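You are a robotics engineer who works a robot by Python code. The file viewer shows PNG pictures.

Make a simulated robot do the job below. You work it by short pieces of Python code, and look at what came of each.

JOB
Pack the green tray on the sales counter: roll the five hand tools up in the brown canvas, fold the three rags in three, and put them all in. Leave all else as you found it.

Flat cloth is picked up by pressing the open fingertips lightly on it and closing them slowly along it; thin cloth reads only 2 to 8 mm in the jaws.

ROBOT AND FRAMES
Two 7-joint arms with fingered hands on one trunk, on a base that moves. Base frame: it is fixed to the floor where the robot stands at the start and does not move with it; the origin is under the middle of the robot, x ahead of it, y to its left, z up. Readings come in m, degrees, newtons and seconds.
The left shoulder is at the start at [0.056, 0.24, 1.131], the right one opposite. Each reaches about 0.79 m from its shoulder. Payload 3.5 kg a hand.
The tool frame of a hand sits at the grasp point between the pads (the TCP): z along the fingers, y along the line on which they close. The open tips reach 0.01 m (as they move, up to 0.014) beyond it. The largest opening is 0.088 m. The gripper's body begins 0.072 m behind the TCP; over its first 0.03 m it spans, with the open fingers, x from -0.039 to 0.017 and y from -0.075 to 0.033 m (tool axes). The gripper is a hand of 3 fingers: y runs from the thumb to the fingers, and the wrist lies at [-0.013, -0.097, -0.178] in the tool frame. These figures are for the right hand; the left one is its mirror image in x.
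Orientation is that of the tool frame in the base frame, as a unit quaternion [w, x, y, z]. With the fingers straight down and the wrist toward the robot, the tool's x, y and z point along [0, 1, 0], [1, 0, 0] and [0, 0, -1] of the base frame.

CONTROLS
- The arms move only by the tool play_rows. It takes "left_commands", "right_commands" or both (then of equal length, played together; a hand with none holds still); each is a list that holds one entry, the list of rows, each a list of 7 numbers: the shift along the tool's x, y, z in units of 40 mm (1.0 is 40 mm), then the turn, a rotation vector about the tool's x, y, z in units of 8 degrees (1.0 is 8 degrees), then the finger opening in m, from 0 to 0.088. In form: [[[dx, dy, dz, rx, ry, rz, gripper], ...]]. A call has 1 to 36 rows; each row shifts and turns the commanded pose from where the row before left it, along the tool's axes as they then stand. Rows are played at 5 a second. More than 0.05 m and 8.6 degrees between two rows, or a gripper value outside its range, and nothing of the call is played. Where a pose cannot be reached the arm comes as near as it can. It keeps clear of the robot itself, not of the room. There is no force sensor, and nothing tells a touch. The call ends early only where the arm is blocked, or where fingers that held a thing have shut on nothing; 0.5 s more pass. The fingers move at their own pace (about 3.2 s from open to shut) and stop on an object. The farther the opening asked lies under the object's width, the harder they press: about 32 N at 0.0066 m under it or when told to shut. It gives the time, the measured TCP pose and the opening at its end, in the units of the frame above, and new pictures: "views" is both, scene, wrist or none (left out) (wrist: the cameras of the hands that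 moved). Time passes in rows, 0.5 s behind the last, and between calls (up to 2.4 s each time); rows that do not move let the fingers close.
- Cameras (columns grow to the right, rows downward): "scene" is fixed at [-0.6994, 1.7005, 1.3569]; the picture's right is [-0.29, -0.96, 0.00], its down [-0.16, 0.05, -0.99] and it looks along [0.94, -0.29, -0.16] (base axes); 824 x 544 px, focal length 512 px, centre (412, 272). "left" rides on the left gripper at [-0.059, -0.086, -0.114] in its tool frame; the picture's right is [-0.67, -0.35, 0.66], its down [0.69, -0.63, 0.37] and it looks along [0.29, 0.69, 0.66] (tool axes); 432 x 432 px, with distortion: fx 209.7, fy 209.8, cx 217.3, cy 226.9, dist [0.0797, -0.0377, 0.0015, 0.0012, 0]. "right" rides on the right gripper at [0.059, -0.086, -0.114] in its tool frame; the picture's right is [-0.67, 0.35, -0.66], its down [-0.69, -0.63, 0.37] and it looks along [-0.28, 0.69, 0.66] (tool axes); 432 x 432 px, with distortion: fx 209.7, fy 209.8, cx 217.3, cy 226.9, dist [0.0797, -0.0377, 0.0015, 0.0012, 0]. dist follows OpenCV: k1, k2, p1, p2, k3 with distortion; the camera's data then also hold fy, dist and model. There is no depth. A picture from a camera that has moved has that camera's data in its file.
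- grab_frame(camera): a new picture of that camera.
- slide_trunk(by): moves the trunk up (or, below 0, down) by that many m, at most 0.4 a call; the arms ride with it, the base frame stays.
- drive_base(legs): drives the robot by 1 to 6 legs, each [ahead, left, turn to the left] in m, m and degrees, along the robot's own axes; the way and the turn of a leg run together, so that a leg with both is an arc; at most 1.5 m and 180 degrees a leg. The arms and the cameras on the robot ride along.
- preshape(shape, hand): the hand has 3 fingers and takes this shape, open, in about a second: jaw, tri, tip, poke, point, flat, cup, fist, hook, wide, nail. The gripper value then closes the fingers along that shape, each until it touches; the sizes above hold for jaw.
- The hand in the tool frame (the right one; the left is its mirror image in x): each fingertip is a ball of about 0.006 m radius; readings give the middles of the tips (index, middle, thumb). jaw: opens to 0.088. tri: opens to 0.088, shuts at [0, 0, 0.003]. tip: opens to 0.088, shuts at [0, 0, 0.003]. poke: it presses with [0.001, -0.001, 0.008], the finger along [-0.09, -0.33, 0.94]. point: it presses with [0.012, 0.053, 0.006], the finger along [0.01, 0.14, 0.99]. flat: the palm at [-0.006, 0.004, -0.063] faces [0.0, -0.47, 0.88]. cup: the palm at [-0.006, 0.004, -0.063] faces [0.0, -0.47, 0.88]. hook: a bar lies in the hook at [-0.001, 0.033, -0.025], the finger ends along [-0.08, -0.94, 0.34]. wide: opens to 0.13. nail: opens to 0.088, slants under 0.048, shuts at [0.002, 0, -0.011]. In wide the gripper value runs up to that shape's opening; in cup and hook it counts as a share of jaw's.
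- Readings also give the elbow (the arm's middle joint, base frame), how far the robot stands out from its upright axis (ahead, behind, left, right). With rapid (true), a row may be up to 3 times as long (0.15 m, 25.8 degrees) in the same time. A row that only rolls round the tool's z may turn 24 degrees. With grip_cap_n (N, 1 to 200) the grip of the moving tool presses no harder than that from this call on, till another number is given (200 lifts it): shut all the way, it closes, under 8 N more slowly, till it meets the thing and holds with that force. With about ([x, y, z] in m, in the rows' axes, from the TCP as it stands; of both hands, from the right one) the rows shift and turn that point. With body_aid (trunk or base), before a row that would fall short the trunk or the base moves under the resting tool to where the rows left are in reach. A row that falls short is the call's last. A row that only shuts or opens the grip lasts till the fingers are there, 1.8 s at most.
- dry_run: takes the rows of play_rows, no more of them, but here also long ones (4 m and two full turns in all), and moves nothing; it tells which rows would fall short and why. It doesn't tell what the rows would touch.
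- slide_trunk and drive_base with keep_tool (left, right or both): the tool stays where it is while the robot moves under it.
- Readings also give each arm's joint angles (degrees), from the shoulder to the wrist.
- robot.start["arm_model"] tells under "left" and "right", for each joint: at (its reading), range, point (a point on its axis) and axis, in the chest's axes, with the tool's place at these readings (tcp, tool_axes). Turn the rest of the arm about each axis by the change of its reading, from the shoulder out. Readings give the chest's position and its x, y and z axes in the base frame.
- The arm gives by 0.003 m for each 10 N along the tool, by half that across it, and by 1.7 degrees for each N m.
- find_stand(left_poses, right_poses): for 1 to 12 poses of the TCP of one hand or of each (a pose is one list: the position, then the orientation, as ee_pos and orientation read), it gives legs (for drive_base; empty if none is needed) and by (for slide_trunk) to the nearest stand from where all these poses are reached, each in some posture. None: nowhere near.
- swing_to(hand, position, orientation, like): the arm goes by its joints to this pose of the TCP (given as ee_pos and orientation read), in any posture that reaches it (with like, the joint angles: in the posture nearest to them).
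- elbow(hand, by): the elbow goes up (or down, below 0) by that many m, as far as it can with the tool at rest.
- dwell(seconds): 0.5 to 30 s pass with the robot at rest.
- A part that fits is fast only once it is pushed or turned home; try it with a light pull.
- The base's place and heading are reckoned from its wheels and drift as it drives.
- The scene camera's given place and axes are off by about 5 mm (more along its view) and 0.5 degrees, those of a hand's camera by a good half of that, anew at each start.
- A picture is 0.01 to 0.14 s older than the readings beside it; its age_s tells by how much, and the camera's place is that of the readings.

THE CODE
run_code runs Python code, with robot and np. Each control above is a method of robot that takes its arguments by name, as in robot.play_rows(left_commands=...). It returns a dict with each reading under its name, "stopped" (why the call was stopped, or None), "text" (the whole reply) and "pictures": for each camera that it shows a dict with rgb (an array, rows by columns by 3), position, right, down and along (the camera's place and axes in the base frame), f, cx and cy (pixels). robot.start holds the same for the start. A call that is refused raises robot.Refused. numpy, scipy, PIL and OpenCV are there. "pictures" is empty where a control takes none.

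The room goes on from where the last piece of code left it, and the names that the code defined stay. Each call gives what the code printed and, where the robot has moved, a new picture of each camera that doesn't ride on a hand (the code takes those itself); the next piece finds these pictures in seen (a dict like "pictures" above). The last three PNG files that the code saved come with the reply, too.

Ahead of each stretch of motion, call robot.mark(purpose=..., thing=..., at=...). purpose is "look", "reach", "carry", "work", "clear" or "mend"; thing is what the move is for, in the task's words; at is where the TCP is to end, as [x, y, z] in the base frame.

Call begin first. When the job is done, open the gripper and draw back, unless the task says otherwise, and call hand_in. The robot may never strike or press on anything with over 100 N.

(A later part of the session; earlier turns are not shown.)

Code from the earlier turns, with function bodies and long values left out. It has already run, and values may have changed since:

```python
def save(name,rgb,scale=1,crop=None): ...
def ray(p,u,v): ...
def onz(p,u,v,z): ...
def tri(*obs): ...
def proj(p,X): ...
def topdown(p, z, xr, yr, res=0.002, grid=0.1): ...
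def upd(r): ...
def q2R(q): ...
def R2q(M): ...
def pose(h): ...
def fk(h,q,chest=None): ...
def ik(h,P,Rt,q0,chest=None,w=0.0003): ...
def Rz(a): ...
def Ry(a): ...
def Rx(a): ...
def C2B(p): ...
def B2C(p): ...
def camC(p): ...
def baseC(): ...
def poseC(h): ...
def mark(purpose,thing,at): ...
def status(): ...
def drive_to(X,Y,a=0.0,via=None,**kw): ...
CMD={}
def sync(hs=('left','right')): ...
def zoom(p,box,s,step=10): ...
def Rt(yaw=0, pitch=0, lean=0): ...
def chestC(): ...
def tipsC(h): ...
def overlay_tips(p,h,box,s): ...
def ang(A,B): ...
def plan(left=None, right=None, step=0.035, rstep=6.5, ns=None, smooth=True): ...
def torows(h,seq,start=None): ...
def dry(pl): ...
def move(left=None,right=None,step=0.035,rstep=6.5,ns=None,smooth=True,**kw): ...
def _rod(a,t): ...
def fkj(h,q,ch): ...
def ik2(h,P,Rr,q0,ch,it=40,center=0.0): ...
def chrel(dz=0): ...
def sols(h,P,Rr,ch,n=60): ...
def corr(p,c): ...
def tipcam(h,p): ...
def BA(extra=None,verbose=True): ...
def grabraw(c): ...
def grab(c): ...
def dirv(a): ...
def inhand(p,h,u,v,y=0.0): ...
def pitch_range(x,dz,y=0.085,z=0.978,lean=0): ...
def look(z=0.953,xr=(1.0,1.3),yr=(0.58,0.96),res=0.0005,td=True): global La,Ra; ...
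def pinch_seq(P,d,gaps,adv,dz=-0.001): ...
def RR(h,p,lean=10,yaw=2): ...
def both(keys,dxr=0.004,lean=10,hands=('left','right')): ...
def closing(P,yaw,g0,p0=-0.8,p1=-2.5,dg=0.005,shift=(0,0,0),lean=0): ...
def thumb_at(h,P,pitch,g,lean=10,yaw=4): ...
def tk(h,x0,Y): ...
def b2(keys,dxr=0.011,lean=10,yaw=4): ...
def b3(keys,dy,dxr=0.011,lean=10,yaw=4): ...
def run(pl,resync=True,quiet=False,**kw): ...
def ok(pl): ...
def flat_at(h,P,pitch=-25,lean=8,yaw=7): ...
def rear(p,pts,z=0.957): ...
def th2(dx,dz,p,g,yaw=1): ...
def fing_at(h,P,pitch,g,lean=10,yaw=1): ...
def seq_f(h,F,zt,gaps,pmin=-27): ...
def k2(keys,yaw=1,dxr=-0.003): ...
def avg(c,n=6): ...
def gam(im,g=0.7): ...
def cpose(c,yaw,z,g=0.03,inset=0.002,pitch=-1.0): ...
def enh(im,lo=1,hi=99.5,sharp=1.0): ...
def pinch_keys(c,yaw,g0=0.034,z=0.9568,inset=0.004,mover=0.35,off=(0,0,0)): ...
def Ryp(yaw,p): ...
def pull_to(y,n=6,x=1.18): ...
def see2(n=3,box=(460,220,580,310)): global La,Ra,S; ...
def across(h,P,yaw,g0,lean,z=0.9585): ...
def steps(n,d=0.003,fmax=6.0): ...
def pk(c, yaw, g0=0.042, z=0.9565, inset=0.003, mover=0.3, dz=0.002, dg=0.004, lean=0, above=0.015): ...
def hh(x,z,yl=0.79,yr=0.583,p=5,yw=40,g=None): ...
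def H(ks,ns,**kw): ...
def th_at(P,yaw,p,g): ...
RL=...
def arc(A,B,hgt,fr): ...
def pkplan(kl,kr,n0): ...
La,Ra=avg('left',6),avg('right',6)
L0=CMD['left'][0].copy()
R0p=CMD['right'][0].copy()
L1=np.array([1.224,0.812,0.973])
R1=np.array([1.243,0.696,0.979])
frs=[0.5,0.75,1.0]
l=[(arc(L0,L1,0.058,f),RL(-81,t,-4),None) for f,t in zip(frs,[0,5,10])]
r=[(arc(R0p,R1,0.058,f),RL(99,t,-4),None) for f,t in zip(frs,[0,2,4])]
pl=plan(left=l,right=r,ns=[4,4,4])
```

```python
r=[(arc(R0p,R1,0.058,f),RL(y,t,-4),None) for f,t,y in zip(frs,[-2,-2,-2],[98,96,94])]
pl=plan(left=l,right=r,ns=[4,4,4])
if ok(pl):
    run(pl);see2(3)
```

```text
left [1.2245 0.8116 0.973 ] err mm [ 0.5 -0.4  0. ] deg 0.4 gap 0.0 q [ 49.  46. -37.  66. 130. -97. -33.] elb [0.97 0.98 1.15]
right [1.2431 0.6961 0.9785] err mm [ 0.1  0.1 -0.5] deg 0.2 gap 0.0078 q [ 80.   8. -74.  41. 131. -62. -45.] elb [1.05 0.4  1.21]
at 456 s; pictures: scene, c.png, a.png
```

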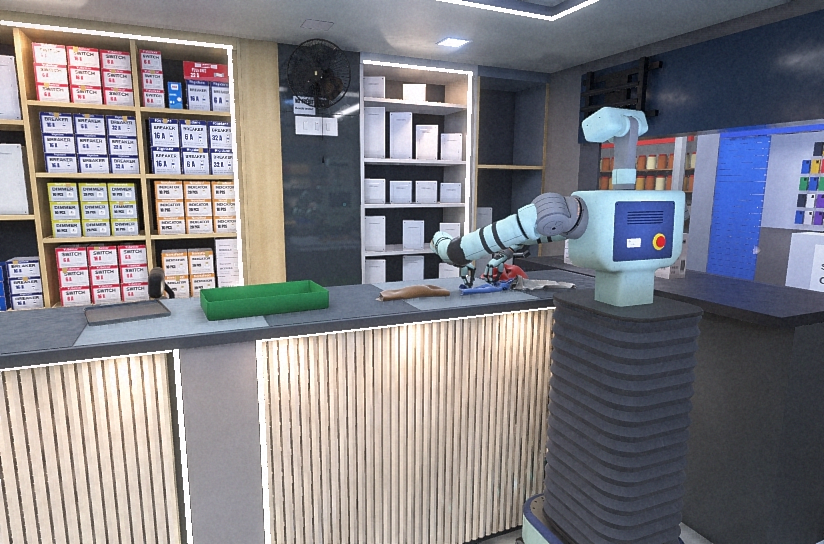

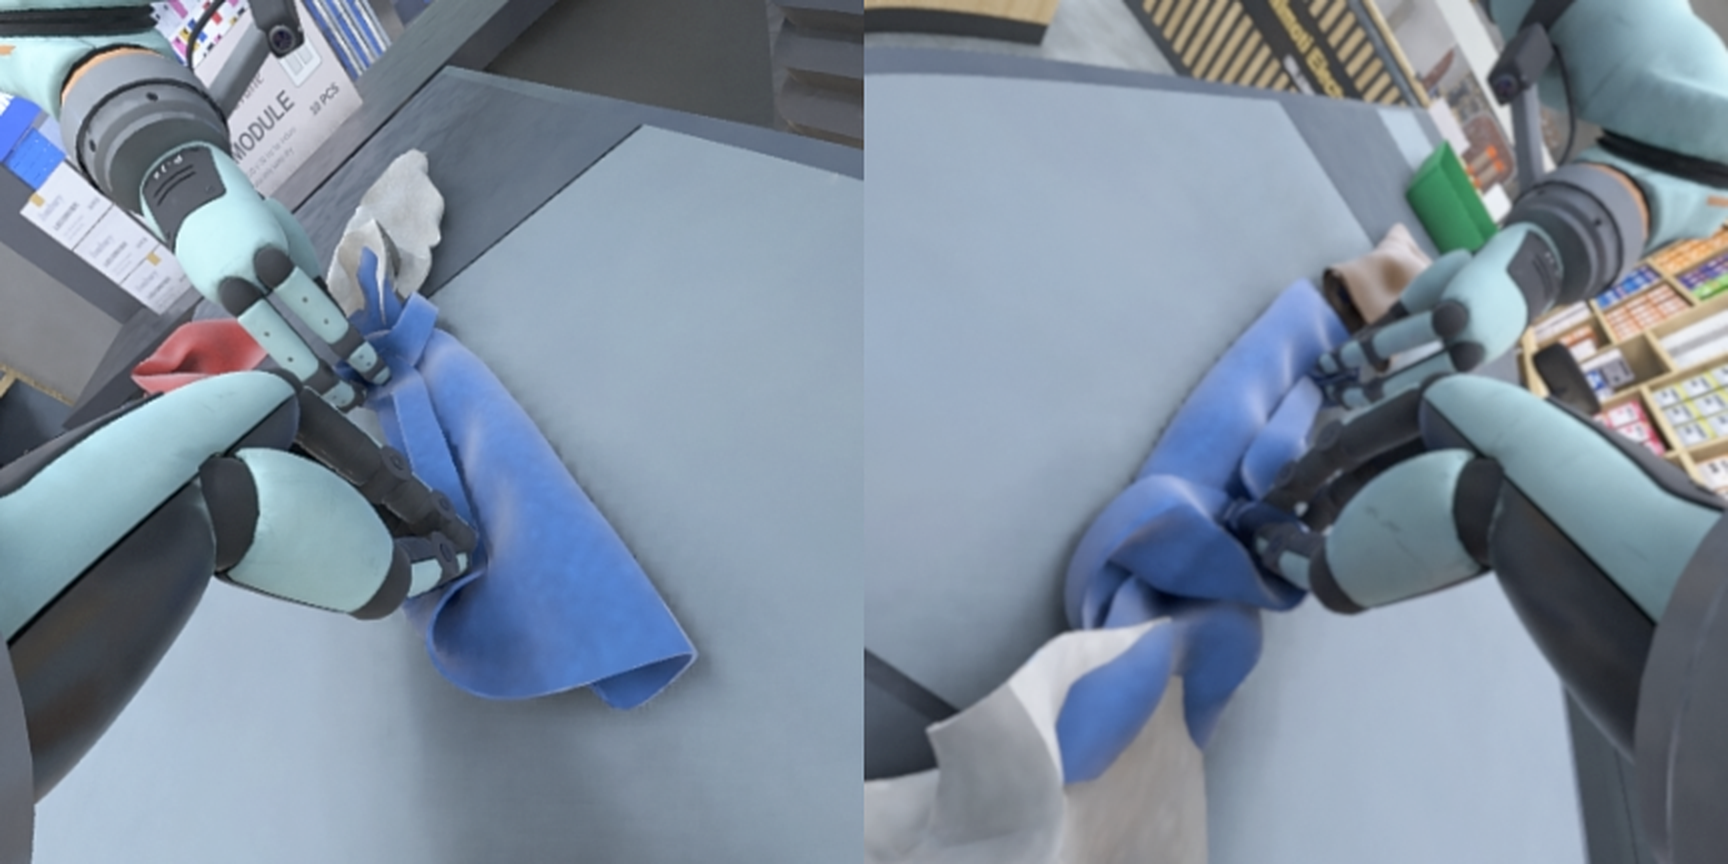

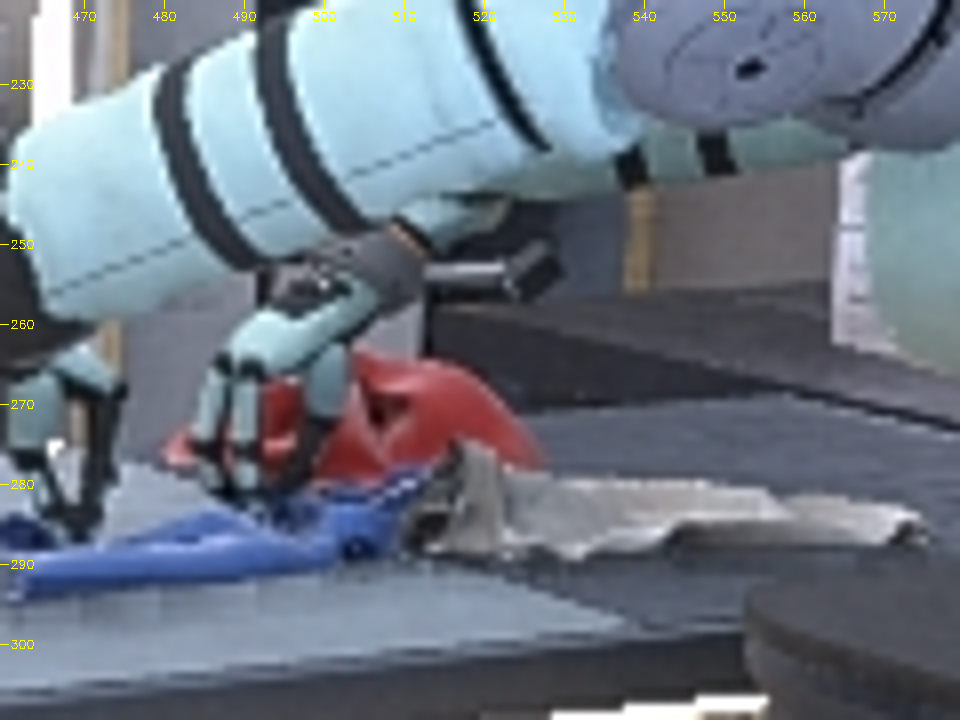

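```python
save('b.png',np.hstack([topdown(p,0.96,(1.08,1.36),(0.52,0.94),0.0005,0.05) for p in(La,Ra)]))
for n,(u,v) in dict(a=(695,657),b=(622,708),c=(560,460),d=(450,335),e=(480,698)).items(): print(n,onz(La,u/2,v/2,0.957).round(4))
```

```text
a [1.1745 0.8669 0.957 ]
b [1.1961 0.8717 0.957 ]
c [1.179  0.7958 0.957 ]
d [1.1983 0.6818 0.957 ]
e [1.2344 0.858  0.957 ]
at 456 s; pictures: b.png
```

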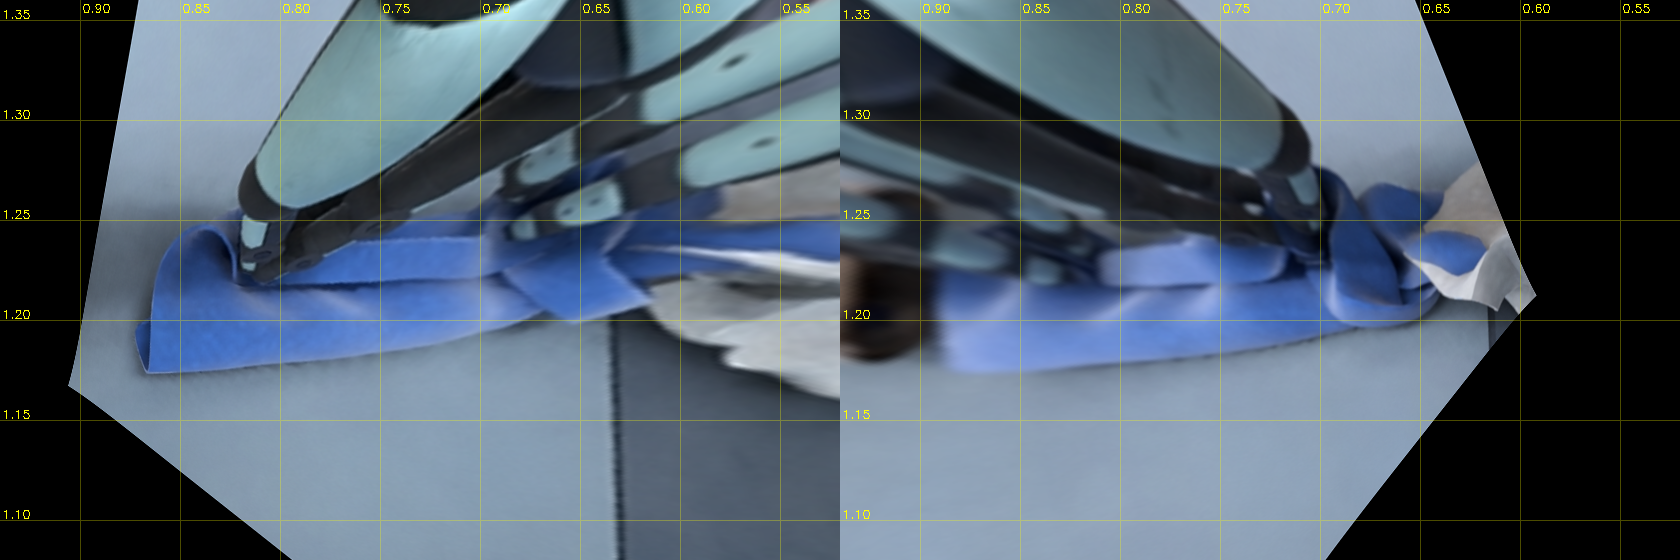

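```python
Lp=CMD['left'][0].copy();Rp=CMD['right'][0].copy()
dl=-dirv(-81);dr=-dirv(96)
gs=[0.006,0.012,0.018,0.024,0.03,0.036,0.042,0.048,0.054]
l=[(Lp+dl*g*0.55+[-0.012*min(1,g/0.02),0,-0.004*min(1,g/0.02)],None,g) for g in gs]
r=[(Rp+dr*g*0.55+[-0.012*min(1,g/0.02),0,-0.003*min(1,g/0.02)],None,g) for g in gs]
l+=[(l[-1][0]+[0,0.004,0.045],None,None),([1.19,0.85,1.09],Ryp(-75,12),0.042)]
r+=[(r[-1][0]+[0,-0.004,0.045],None,None),([1.19,0.56,1.09],Ryp(75,12),0.042)]
pl=plan(left=l,right=r,ns=[1]*9+[3,5],smooth=False)
if ok(pl):
    mark('clear','let go of the folded blue rag',[1.19,0.85,1.09])
    run(pl);see2(3)
    save('b.png',np.hstack([topdown(p,0.958,(1.02,1.45),(0.28,0.94),0.0008,0.05) for p in(La,Ra)]))
```

```text
left [1.1906 0.8501 1.0899] err mm [ 0.6  0.1 -0.1] deg 0.2 gap 0.0417 q [  54.   65.  -38.   94.  127. -100.   -9.] elb [0.94 1.04 1.23]
right [1.1903 0.5603 1.0896] err mm [ 0.3  0.3 -0.4] deg 0.4 gap 0.0417 q [100.  42. -94.  91. 126. -57.   3.] elb [1.04 0.26 1.36]
at 460 s; pictures: scene, c.png, a.png, b.png
```

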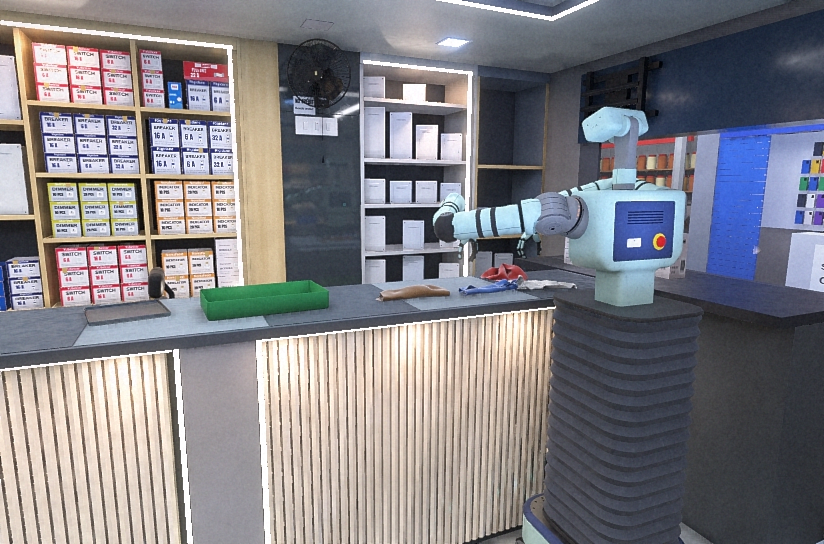

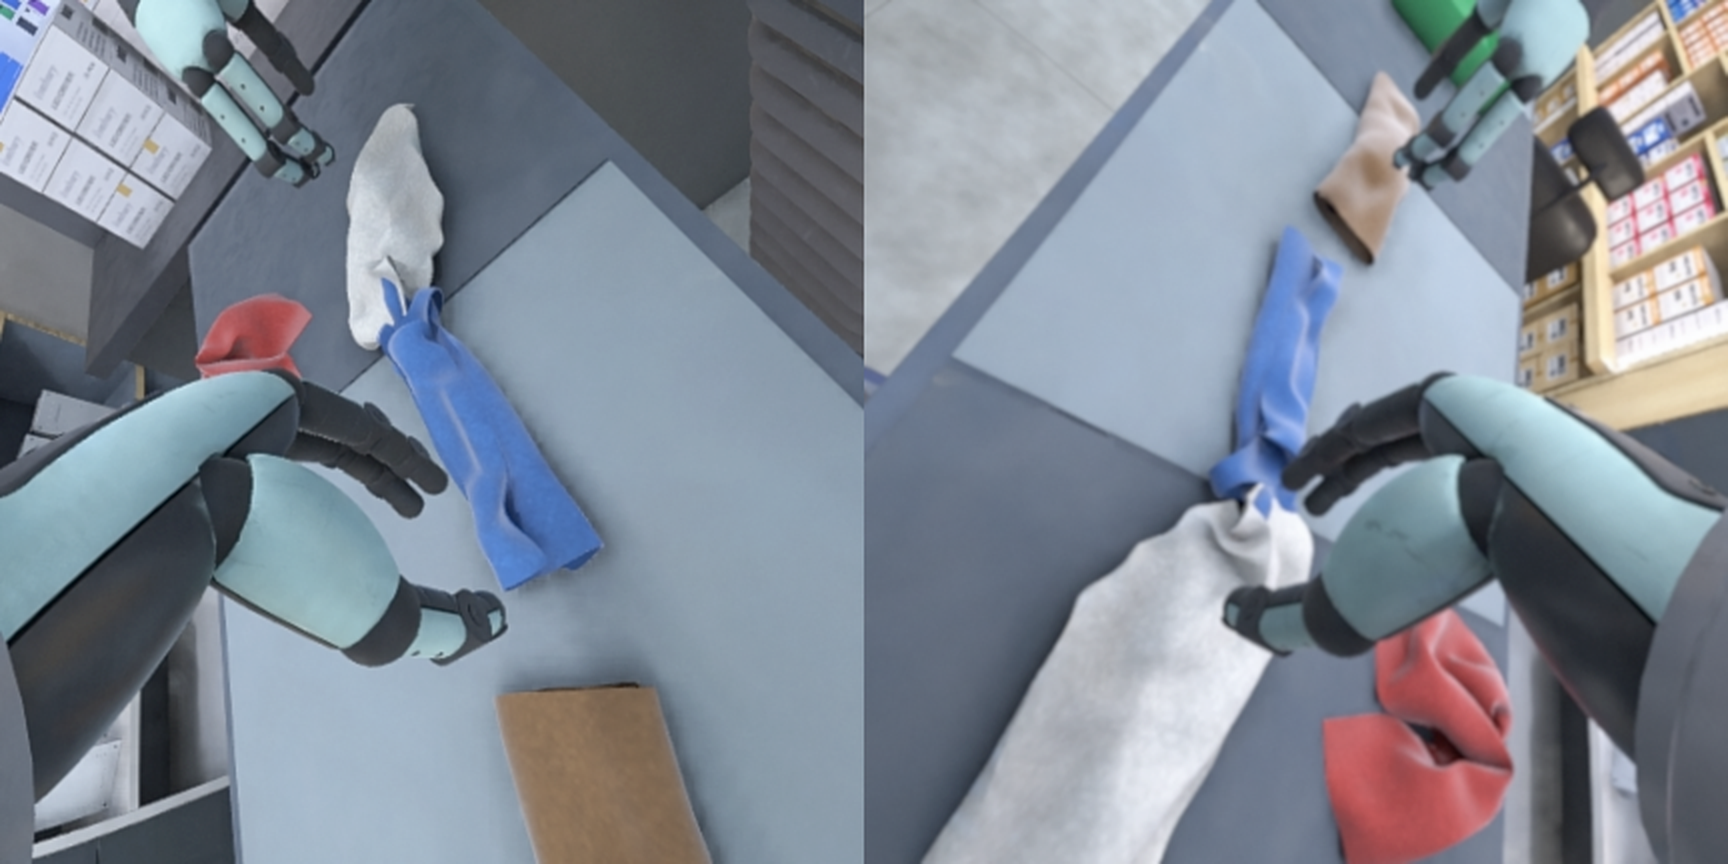

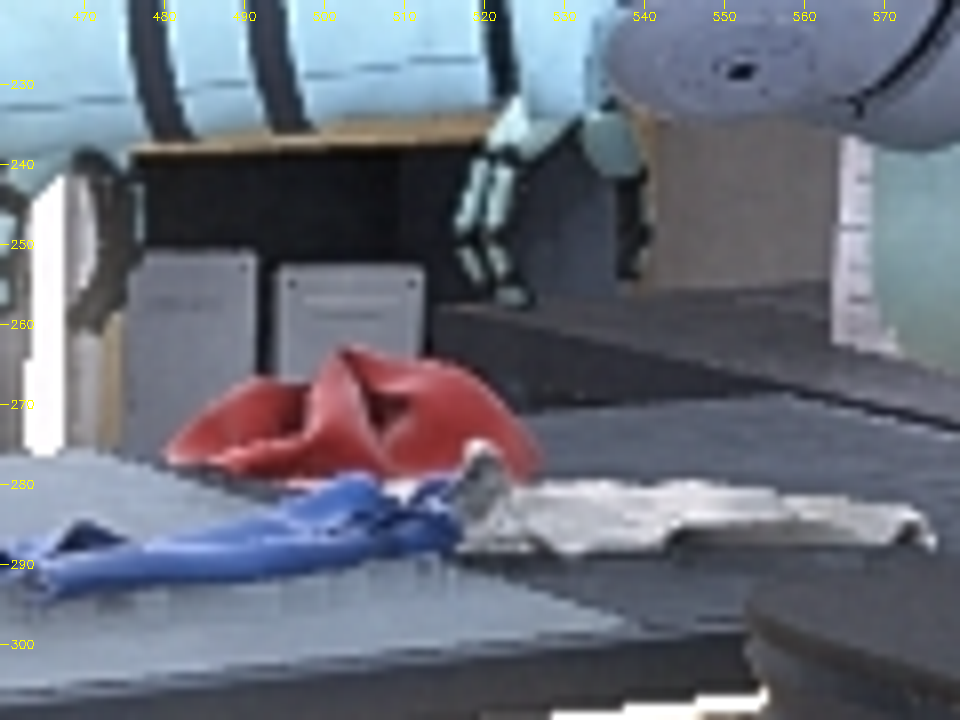

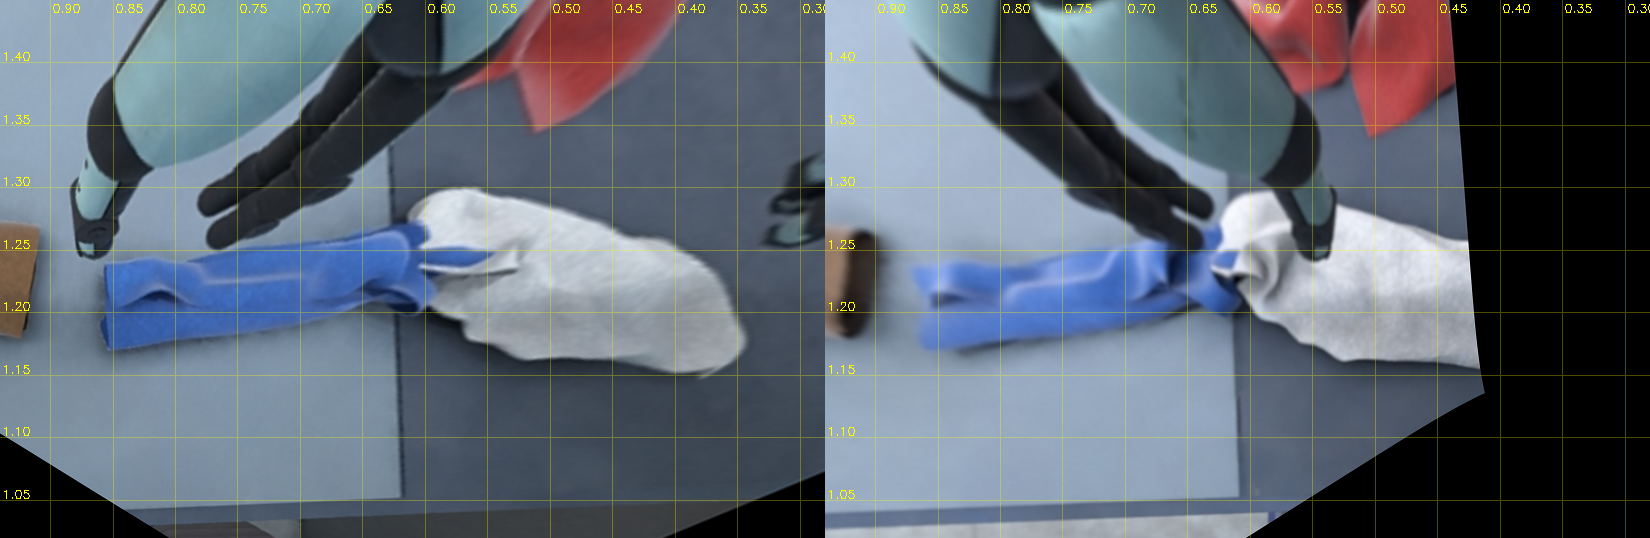

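```python
La,Ra=avg('left',8),avg('right',8)
save('a.png',zoom(La,(155,40,245,190),7))
save('b.png',zoom(Ra,(20,215,240,432),5))
save('c.png',np.hstack([zoom(La,(180,130,310,305),5),zoom(Ra,(150,100,280,275),5)]))
```

```text
at 460 s; pictures: a.png, b.png, c.png
```

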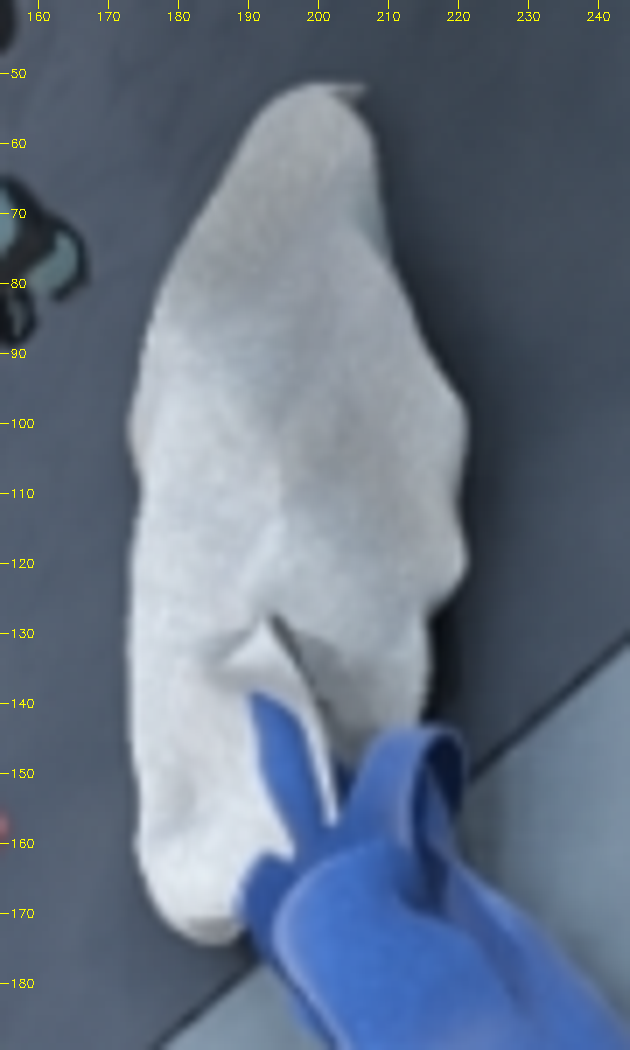

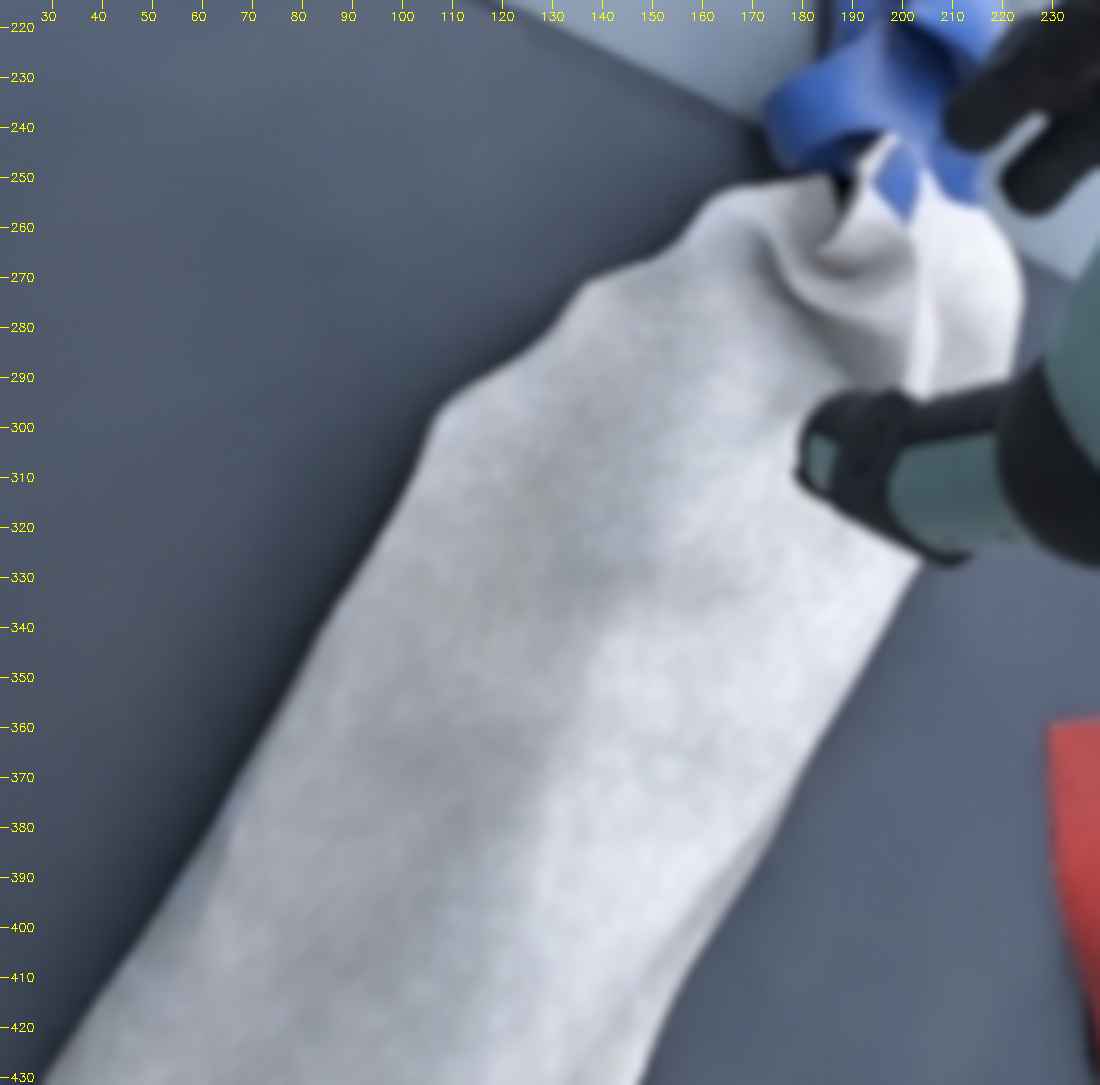

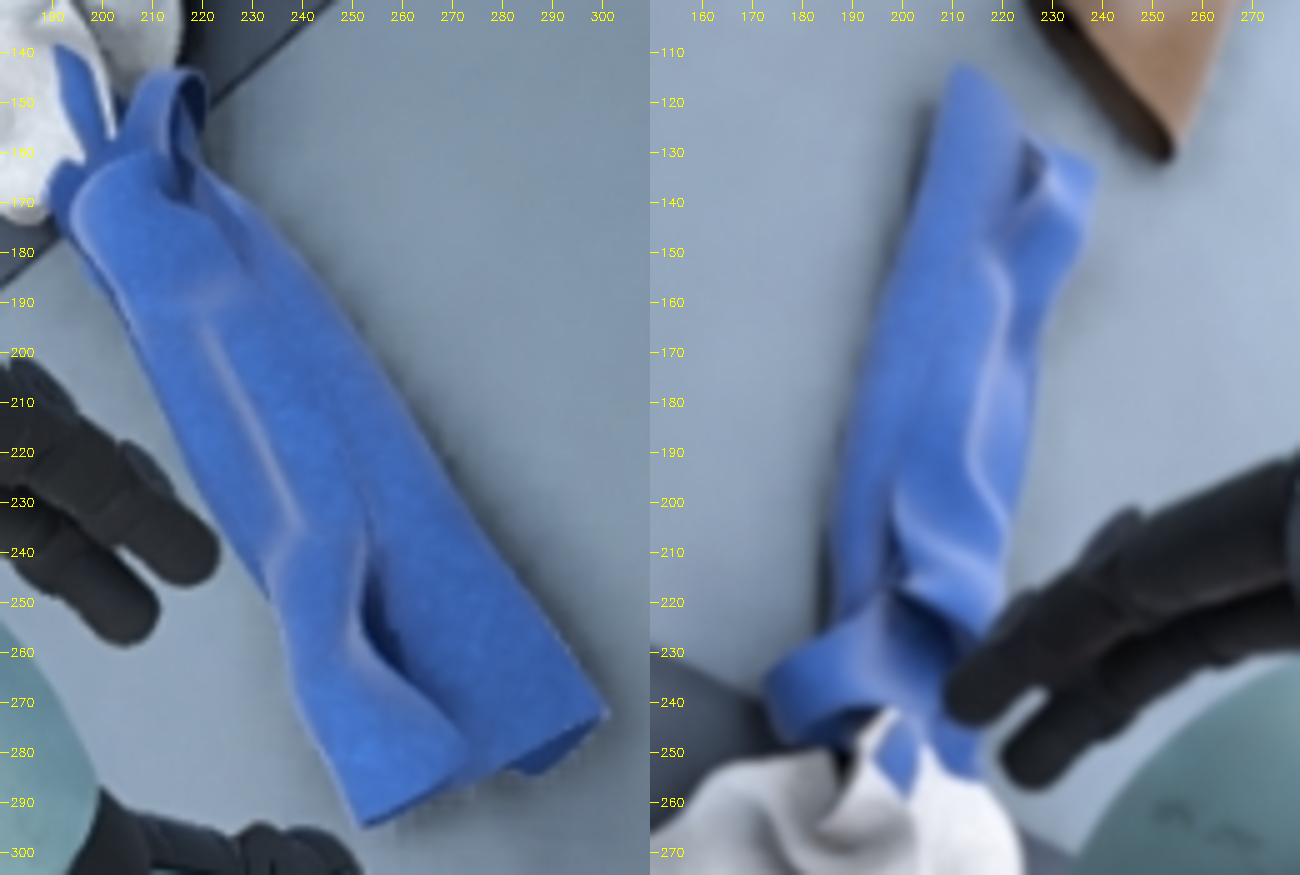

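```python
pl=plan(right=[([1.16,0.42,1.07],Ryp(60,10),0.042),([1.155,0.315,1.035],Ryp(45,8),0.042)],left=[([1.19,0.74,1.09],Ryp(-72,14),None),([1.20,0.64,1.08],Ryp(-70,15),None)],ns=[4,4])
if ok(pl):
    mark('reach','corner of the white rag',[1.165,0.38,0.957])
    run(pl);see2(4)
    save('b.png',np.hstack([topdown(p,0.958,(1.05,1.40),(0.26,0.68),0.0005,0.05) for p in(La,Ra)]))
```

```text
left [1.2    0.6403 1.0805] err mm [0.  0.3 0.5] deg 0.1 gap 0.0417 q [ 70.  39. -53.  91. 110. -97.  20.] elb [1.03 0.92 1.22]
right [1.1546 0.3151 1.0344] err mm [-0.4  0.1 -0.6] deg 0.1 gap 0.0417 q [  90.   82. -104.  115.  102.  -39.   14.] elb [0.92 0.09 1.35]
at 463 s; pictures: scene, c.png, a.png, b.png
```

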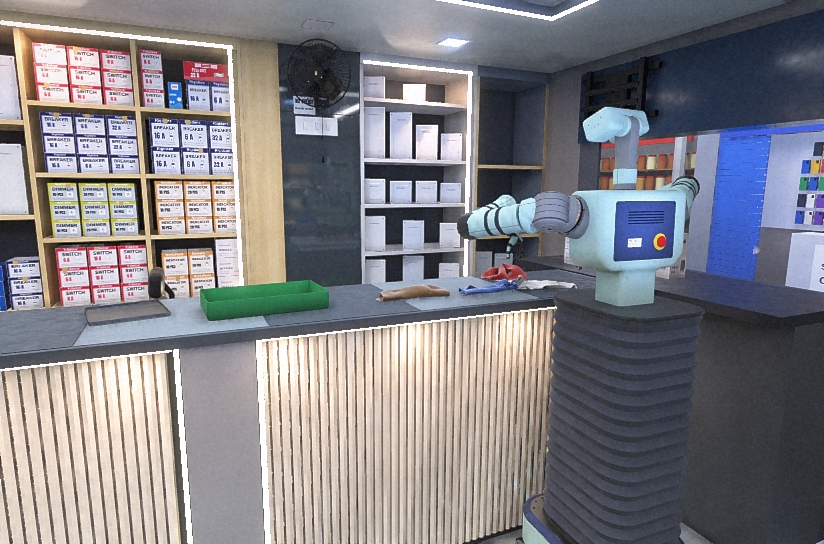

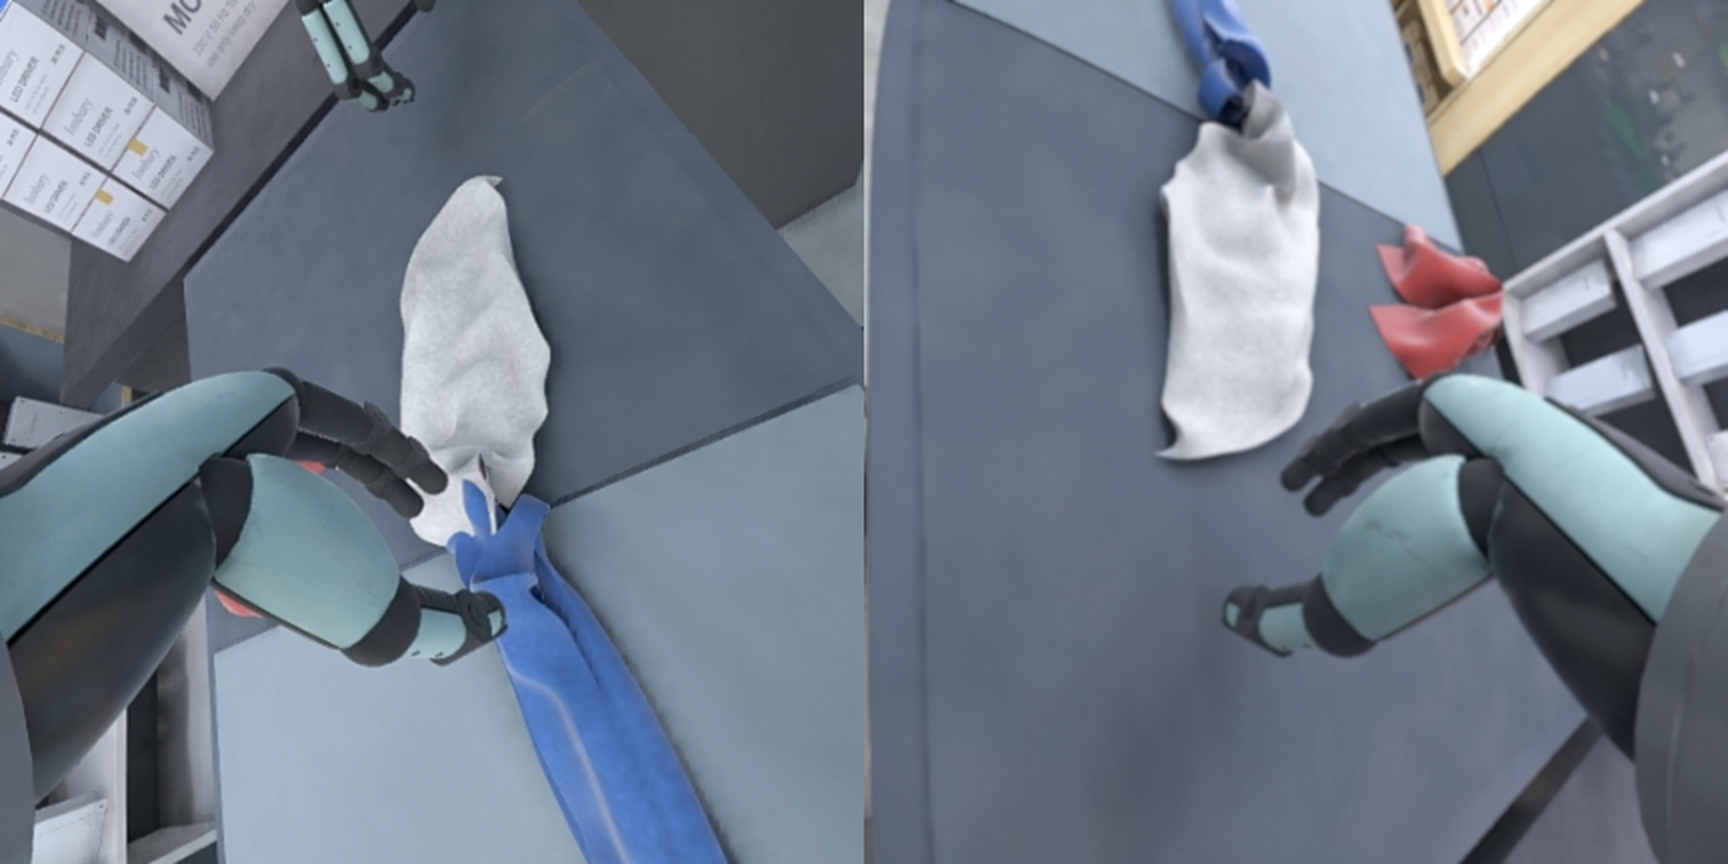

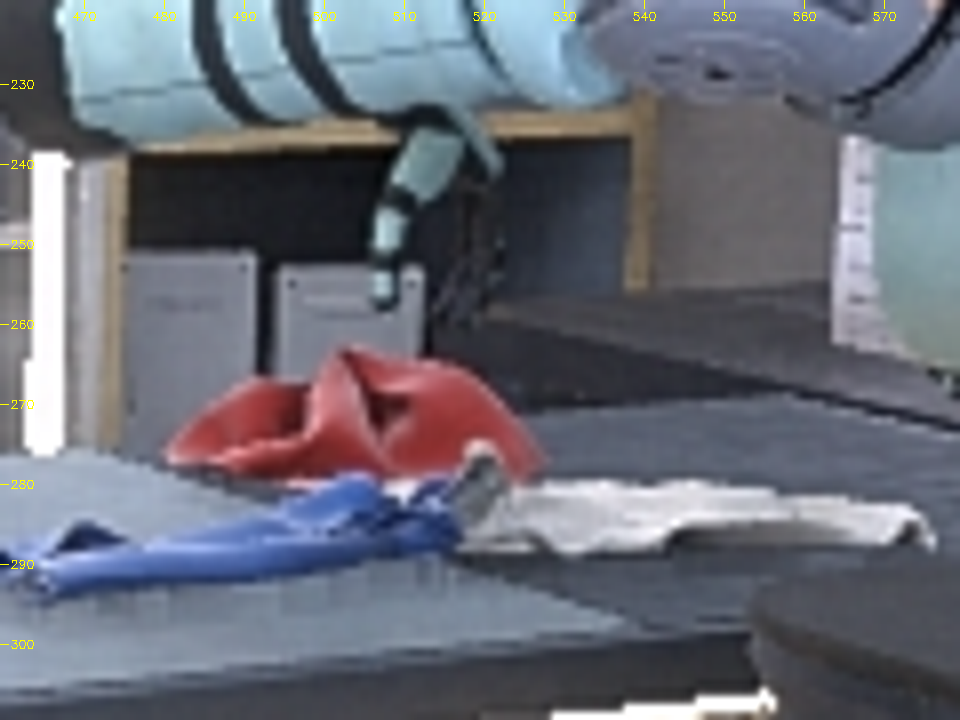

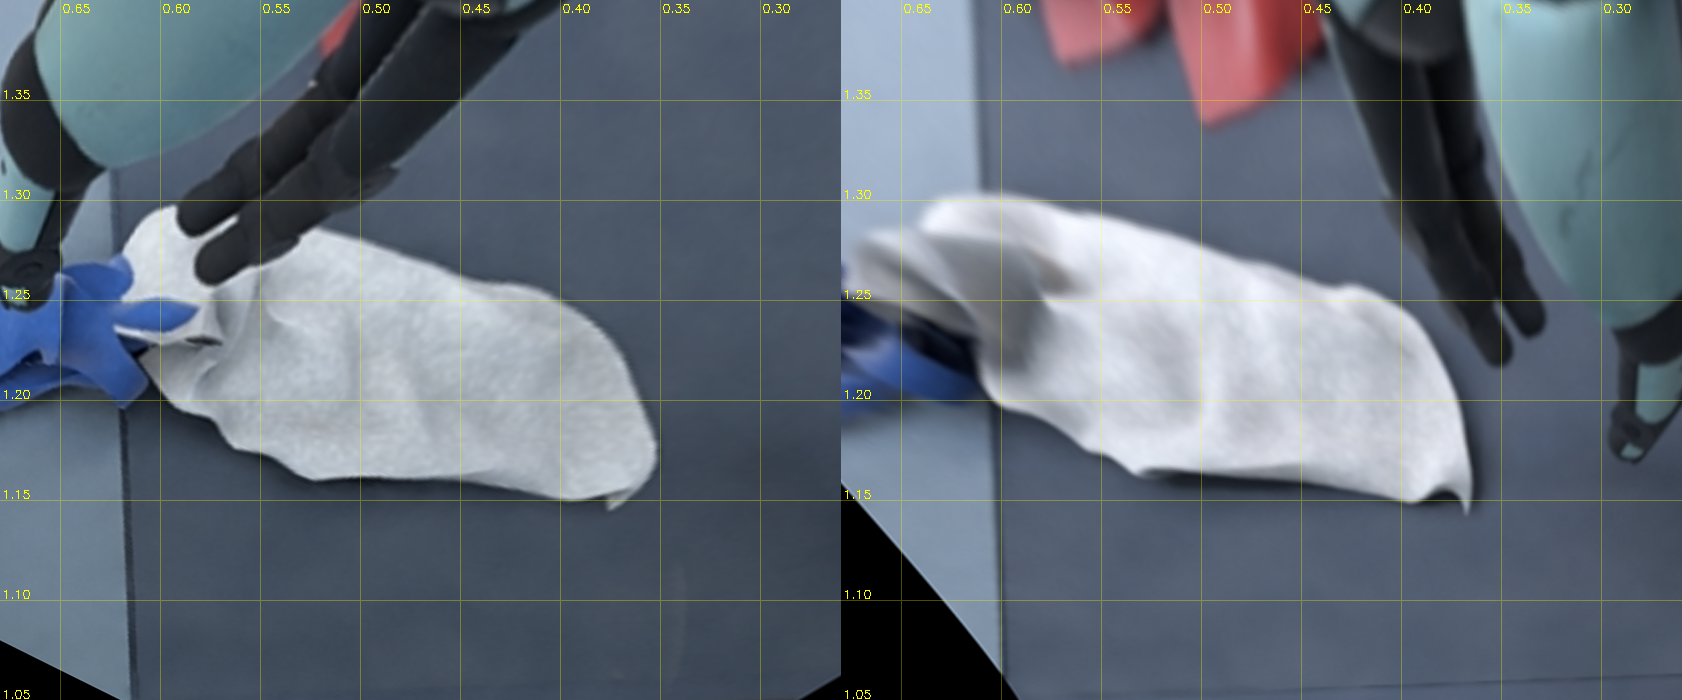

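```python
La,Ra=avg('left',10),avg('right',10)
def st(im,lo,hi): return np.clip((im.astype(float)-lo)/(hi-lo)*255,0,255).astype(np.uint8)
save('a.png',st(zoom(Ra,(135,30,240,240),5),30,230))
save('b.png',st(zoom(La,(190,80,290,300),5),30,220))
print(tri((La,503/2,177/2),(Ra,(1156-864)/2,455/2)))
```

```text
(array([1.1451, 0.3682, 0.9516]), [0.0008390087707411284, 0.0008390087707409578])
at 463 s; pictures: a.png, b.png
```

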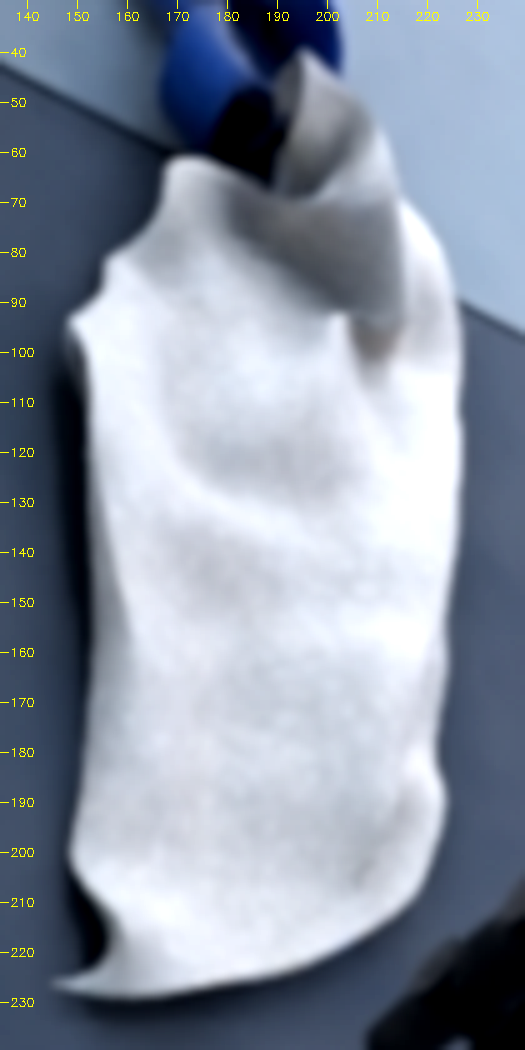

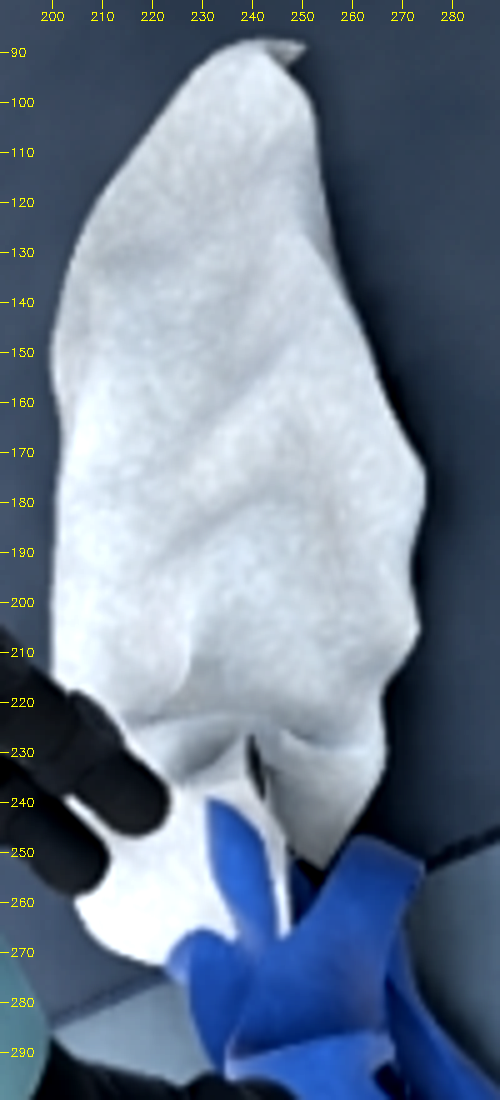

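```python
pl=plan(left=[([1.215,0.78,1.06],Ryp(-65,10),0.04),([1.235,0.875,1.015],RL(-70,-6,2),0.04)],right=[([1.17,0.44,1.08],Ryp(55,10),None),([1.20,0.585,1.07],RL(65,-5,12),None)],ns=[5,4])
if ok(pl):
    mark('mend','open the blue rag to fold it evenly',[1.225,0.83,0.965])
    run(pl);see2(4,None)
    save('b.png',np.hstack([topdown(p,0.962,(1.12,1.34),(0.56,0.92),0.0004,0.05) for p in(La,Ra)]))
```

```text
left [1.2351 0.8756 1.0153] err mm [0.1 0.6 0.3] deg 0.2 gap 0.0402 q [ 41.  58. -29.  83. 116. -83. -30.] elb [0.92 1.04 1.17]
right [1.1998 0.5855 1.0697] err mm [-0.2  0.5 -0.3] deg 0.2 gap 0.0417 q [102.  38. -98.  92. 108. -49.  23.] elb [1.05 0.28 1.36]
at 466 s; pictures: scene, c.png, b.png
```

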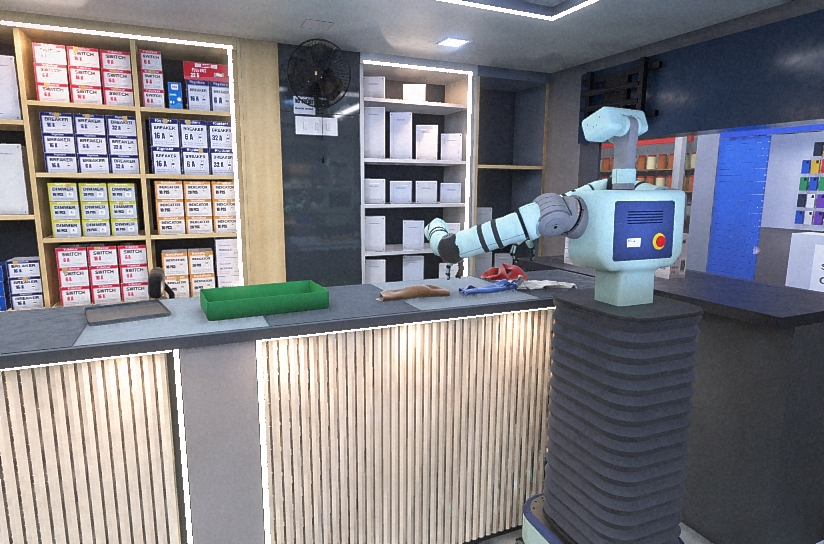

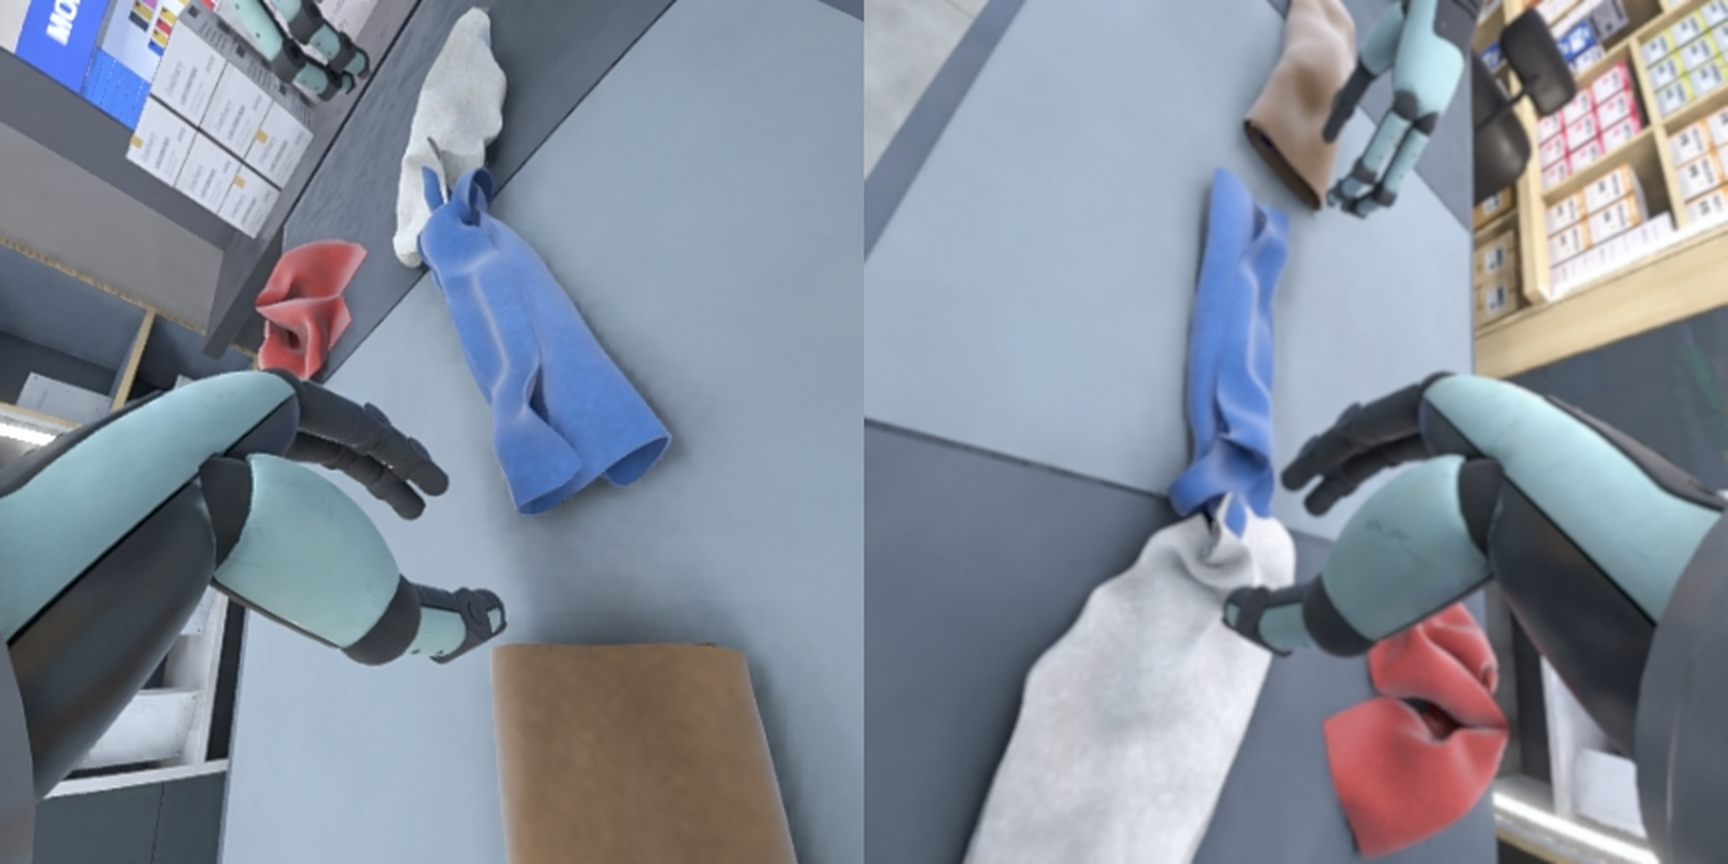

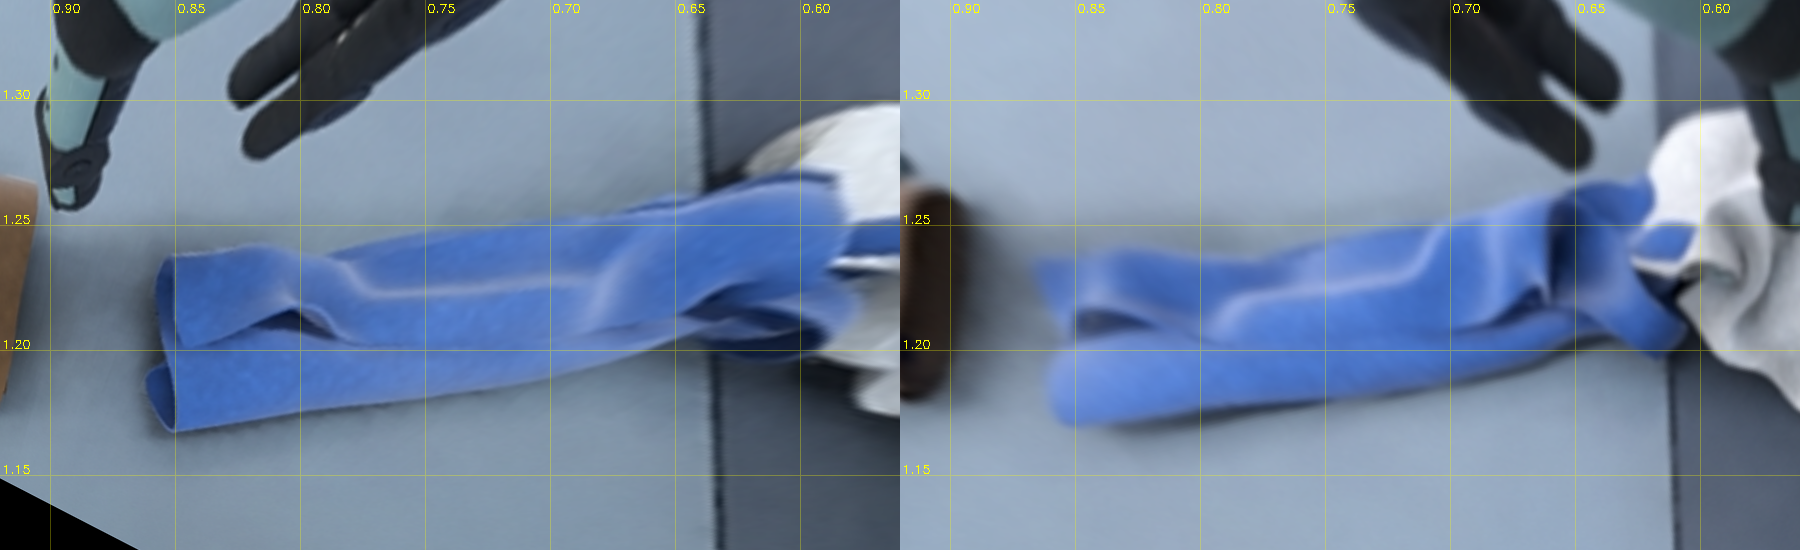

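```python
La,Ra=avg('left',10),avg('right',10)
save('a.png',np.hstack([st(zoom(La,(200,70,280,160),10),20,200),st(zoom(Ra,(140,185,220,275),10),20,220)]))
save('b.png',np.hstack([st(zoom(La,(230,160,340,265),8),20,200),st(zoom(Ra,(155,75,225,180),8),20,220)]))
print(tri((La,528/2,400/2),(Ra,(1253-864)/2,238/2)),tri((La,581/2,463/2),(Ra,(1256-864)/2,203/2)))
```

```text
(array([1.2083, 0.8102, 0.9723]), [0.002436536831621676, 0.0024365368316221487]) (array([1.2021, 0.8472, 0.9658]), [0.0019304459132464173, 0.001930445913246458])
at 466 s; pictures: a.png, b.png
```

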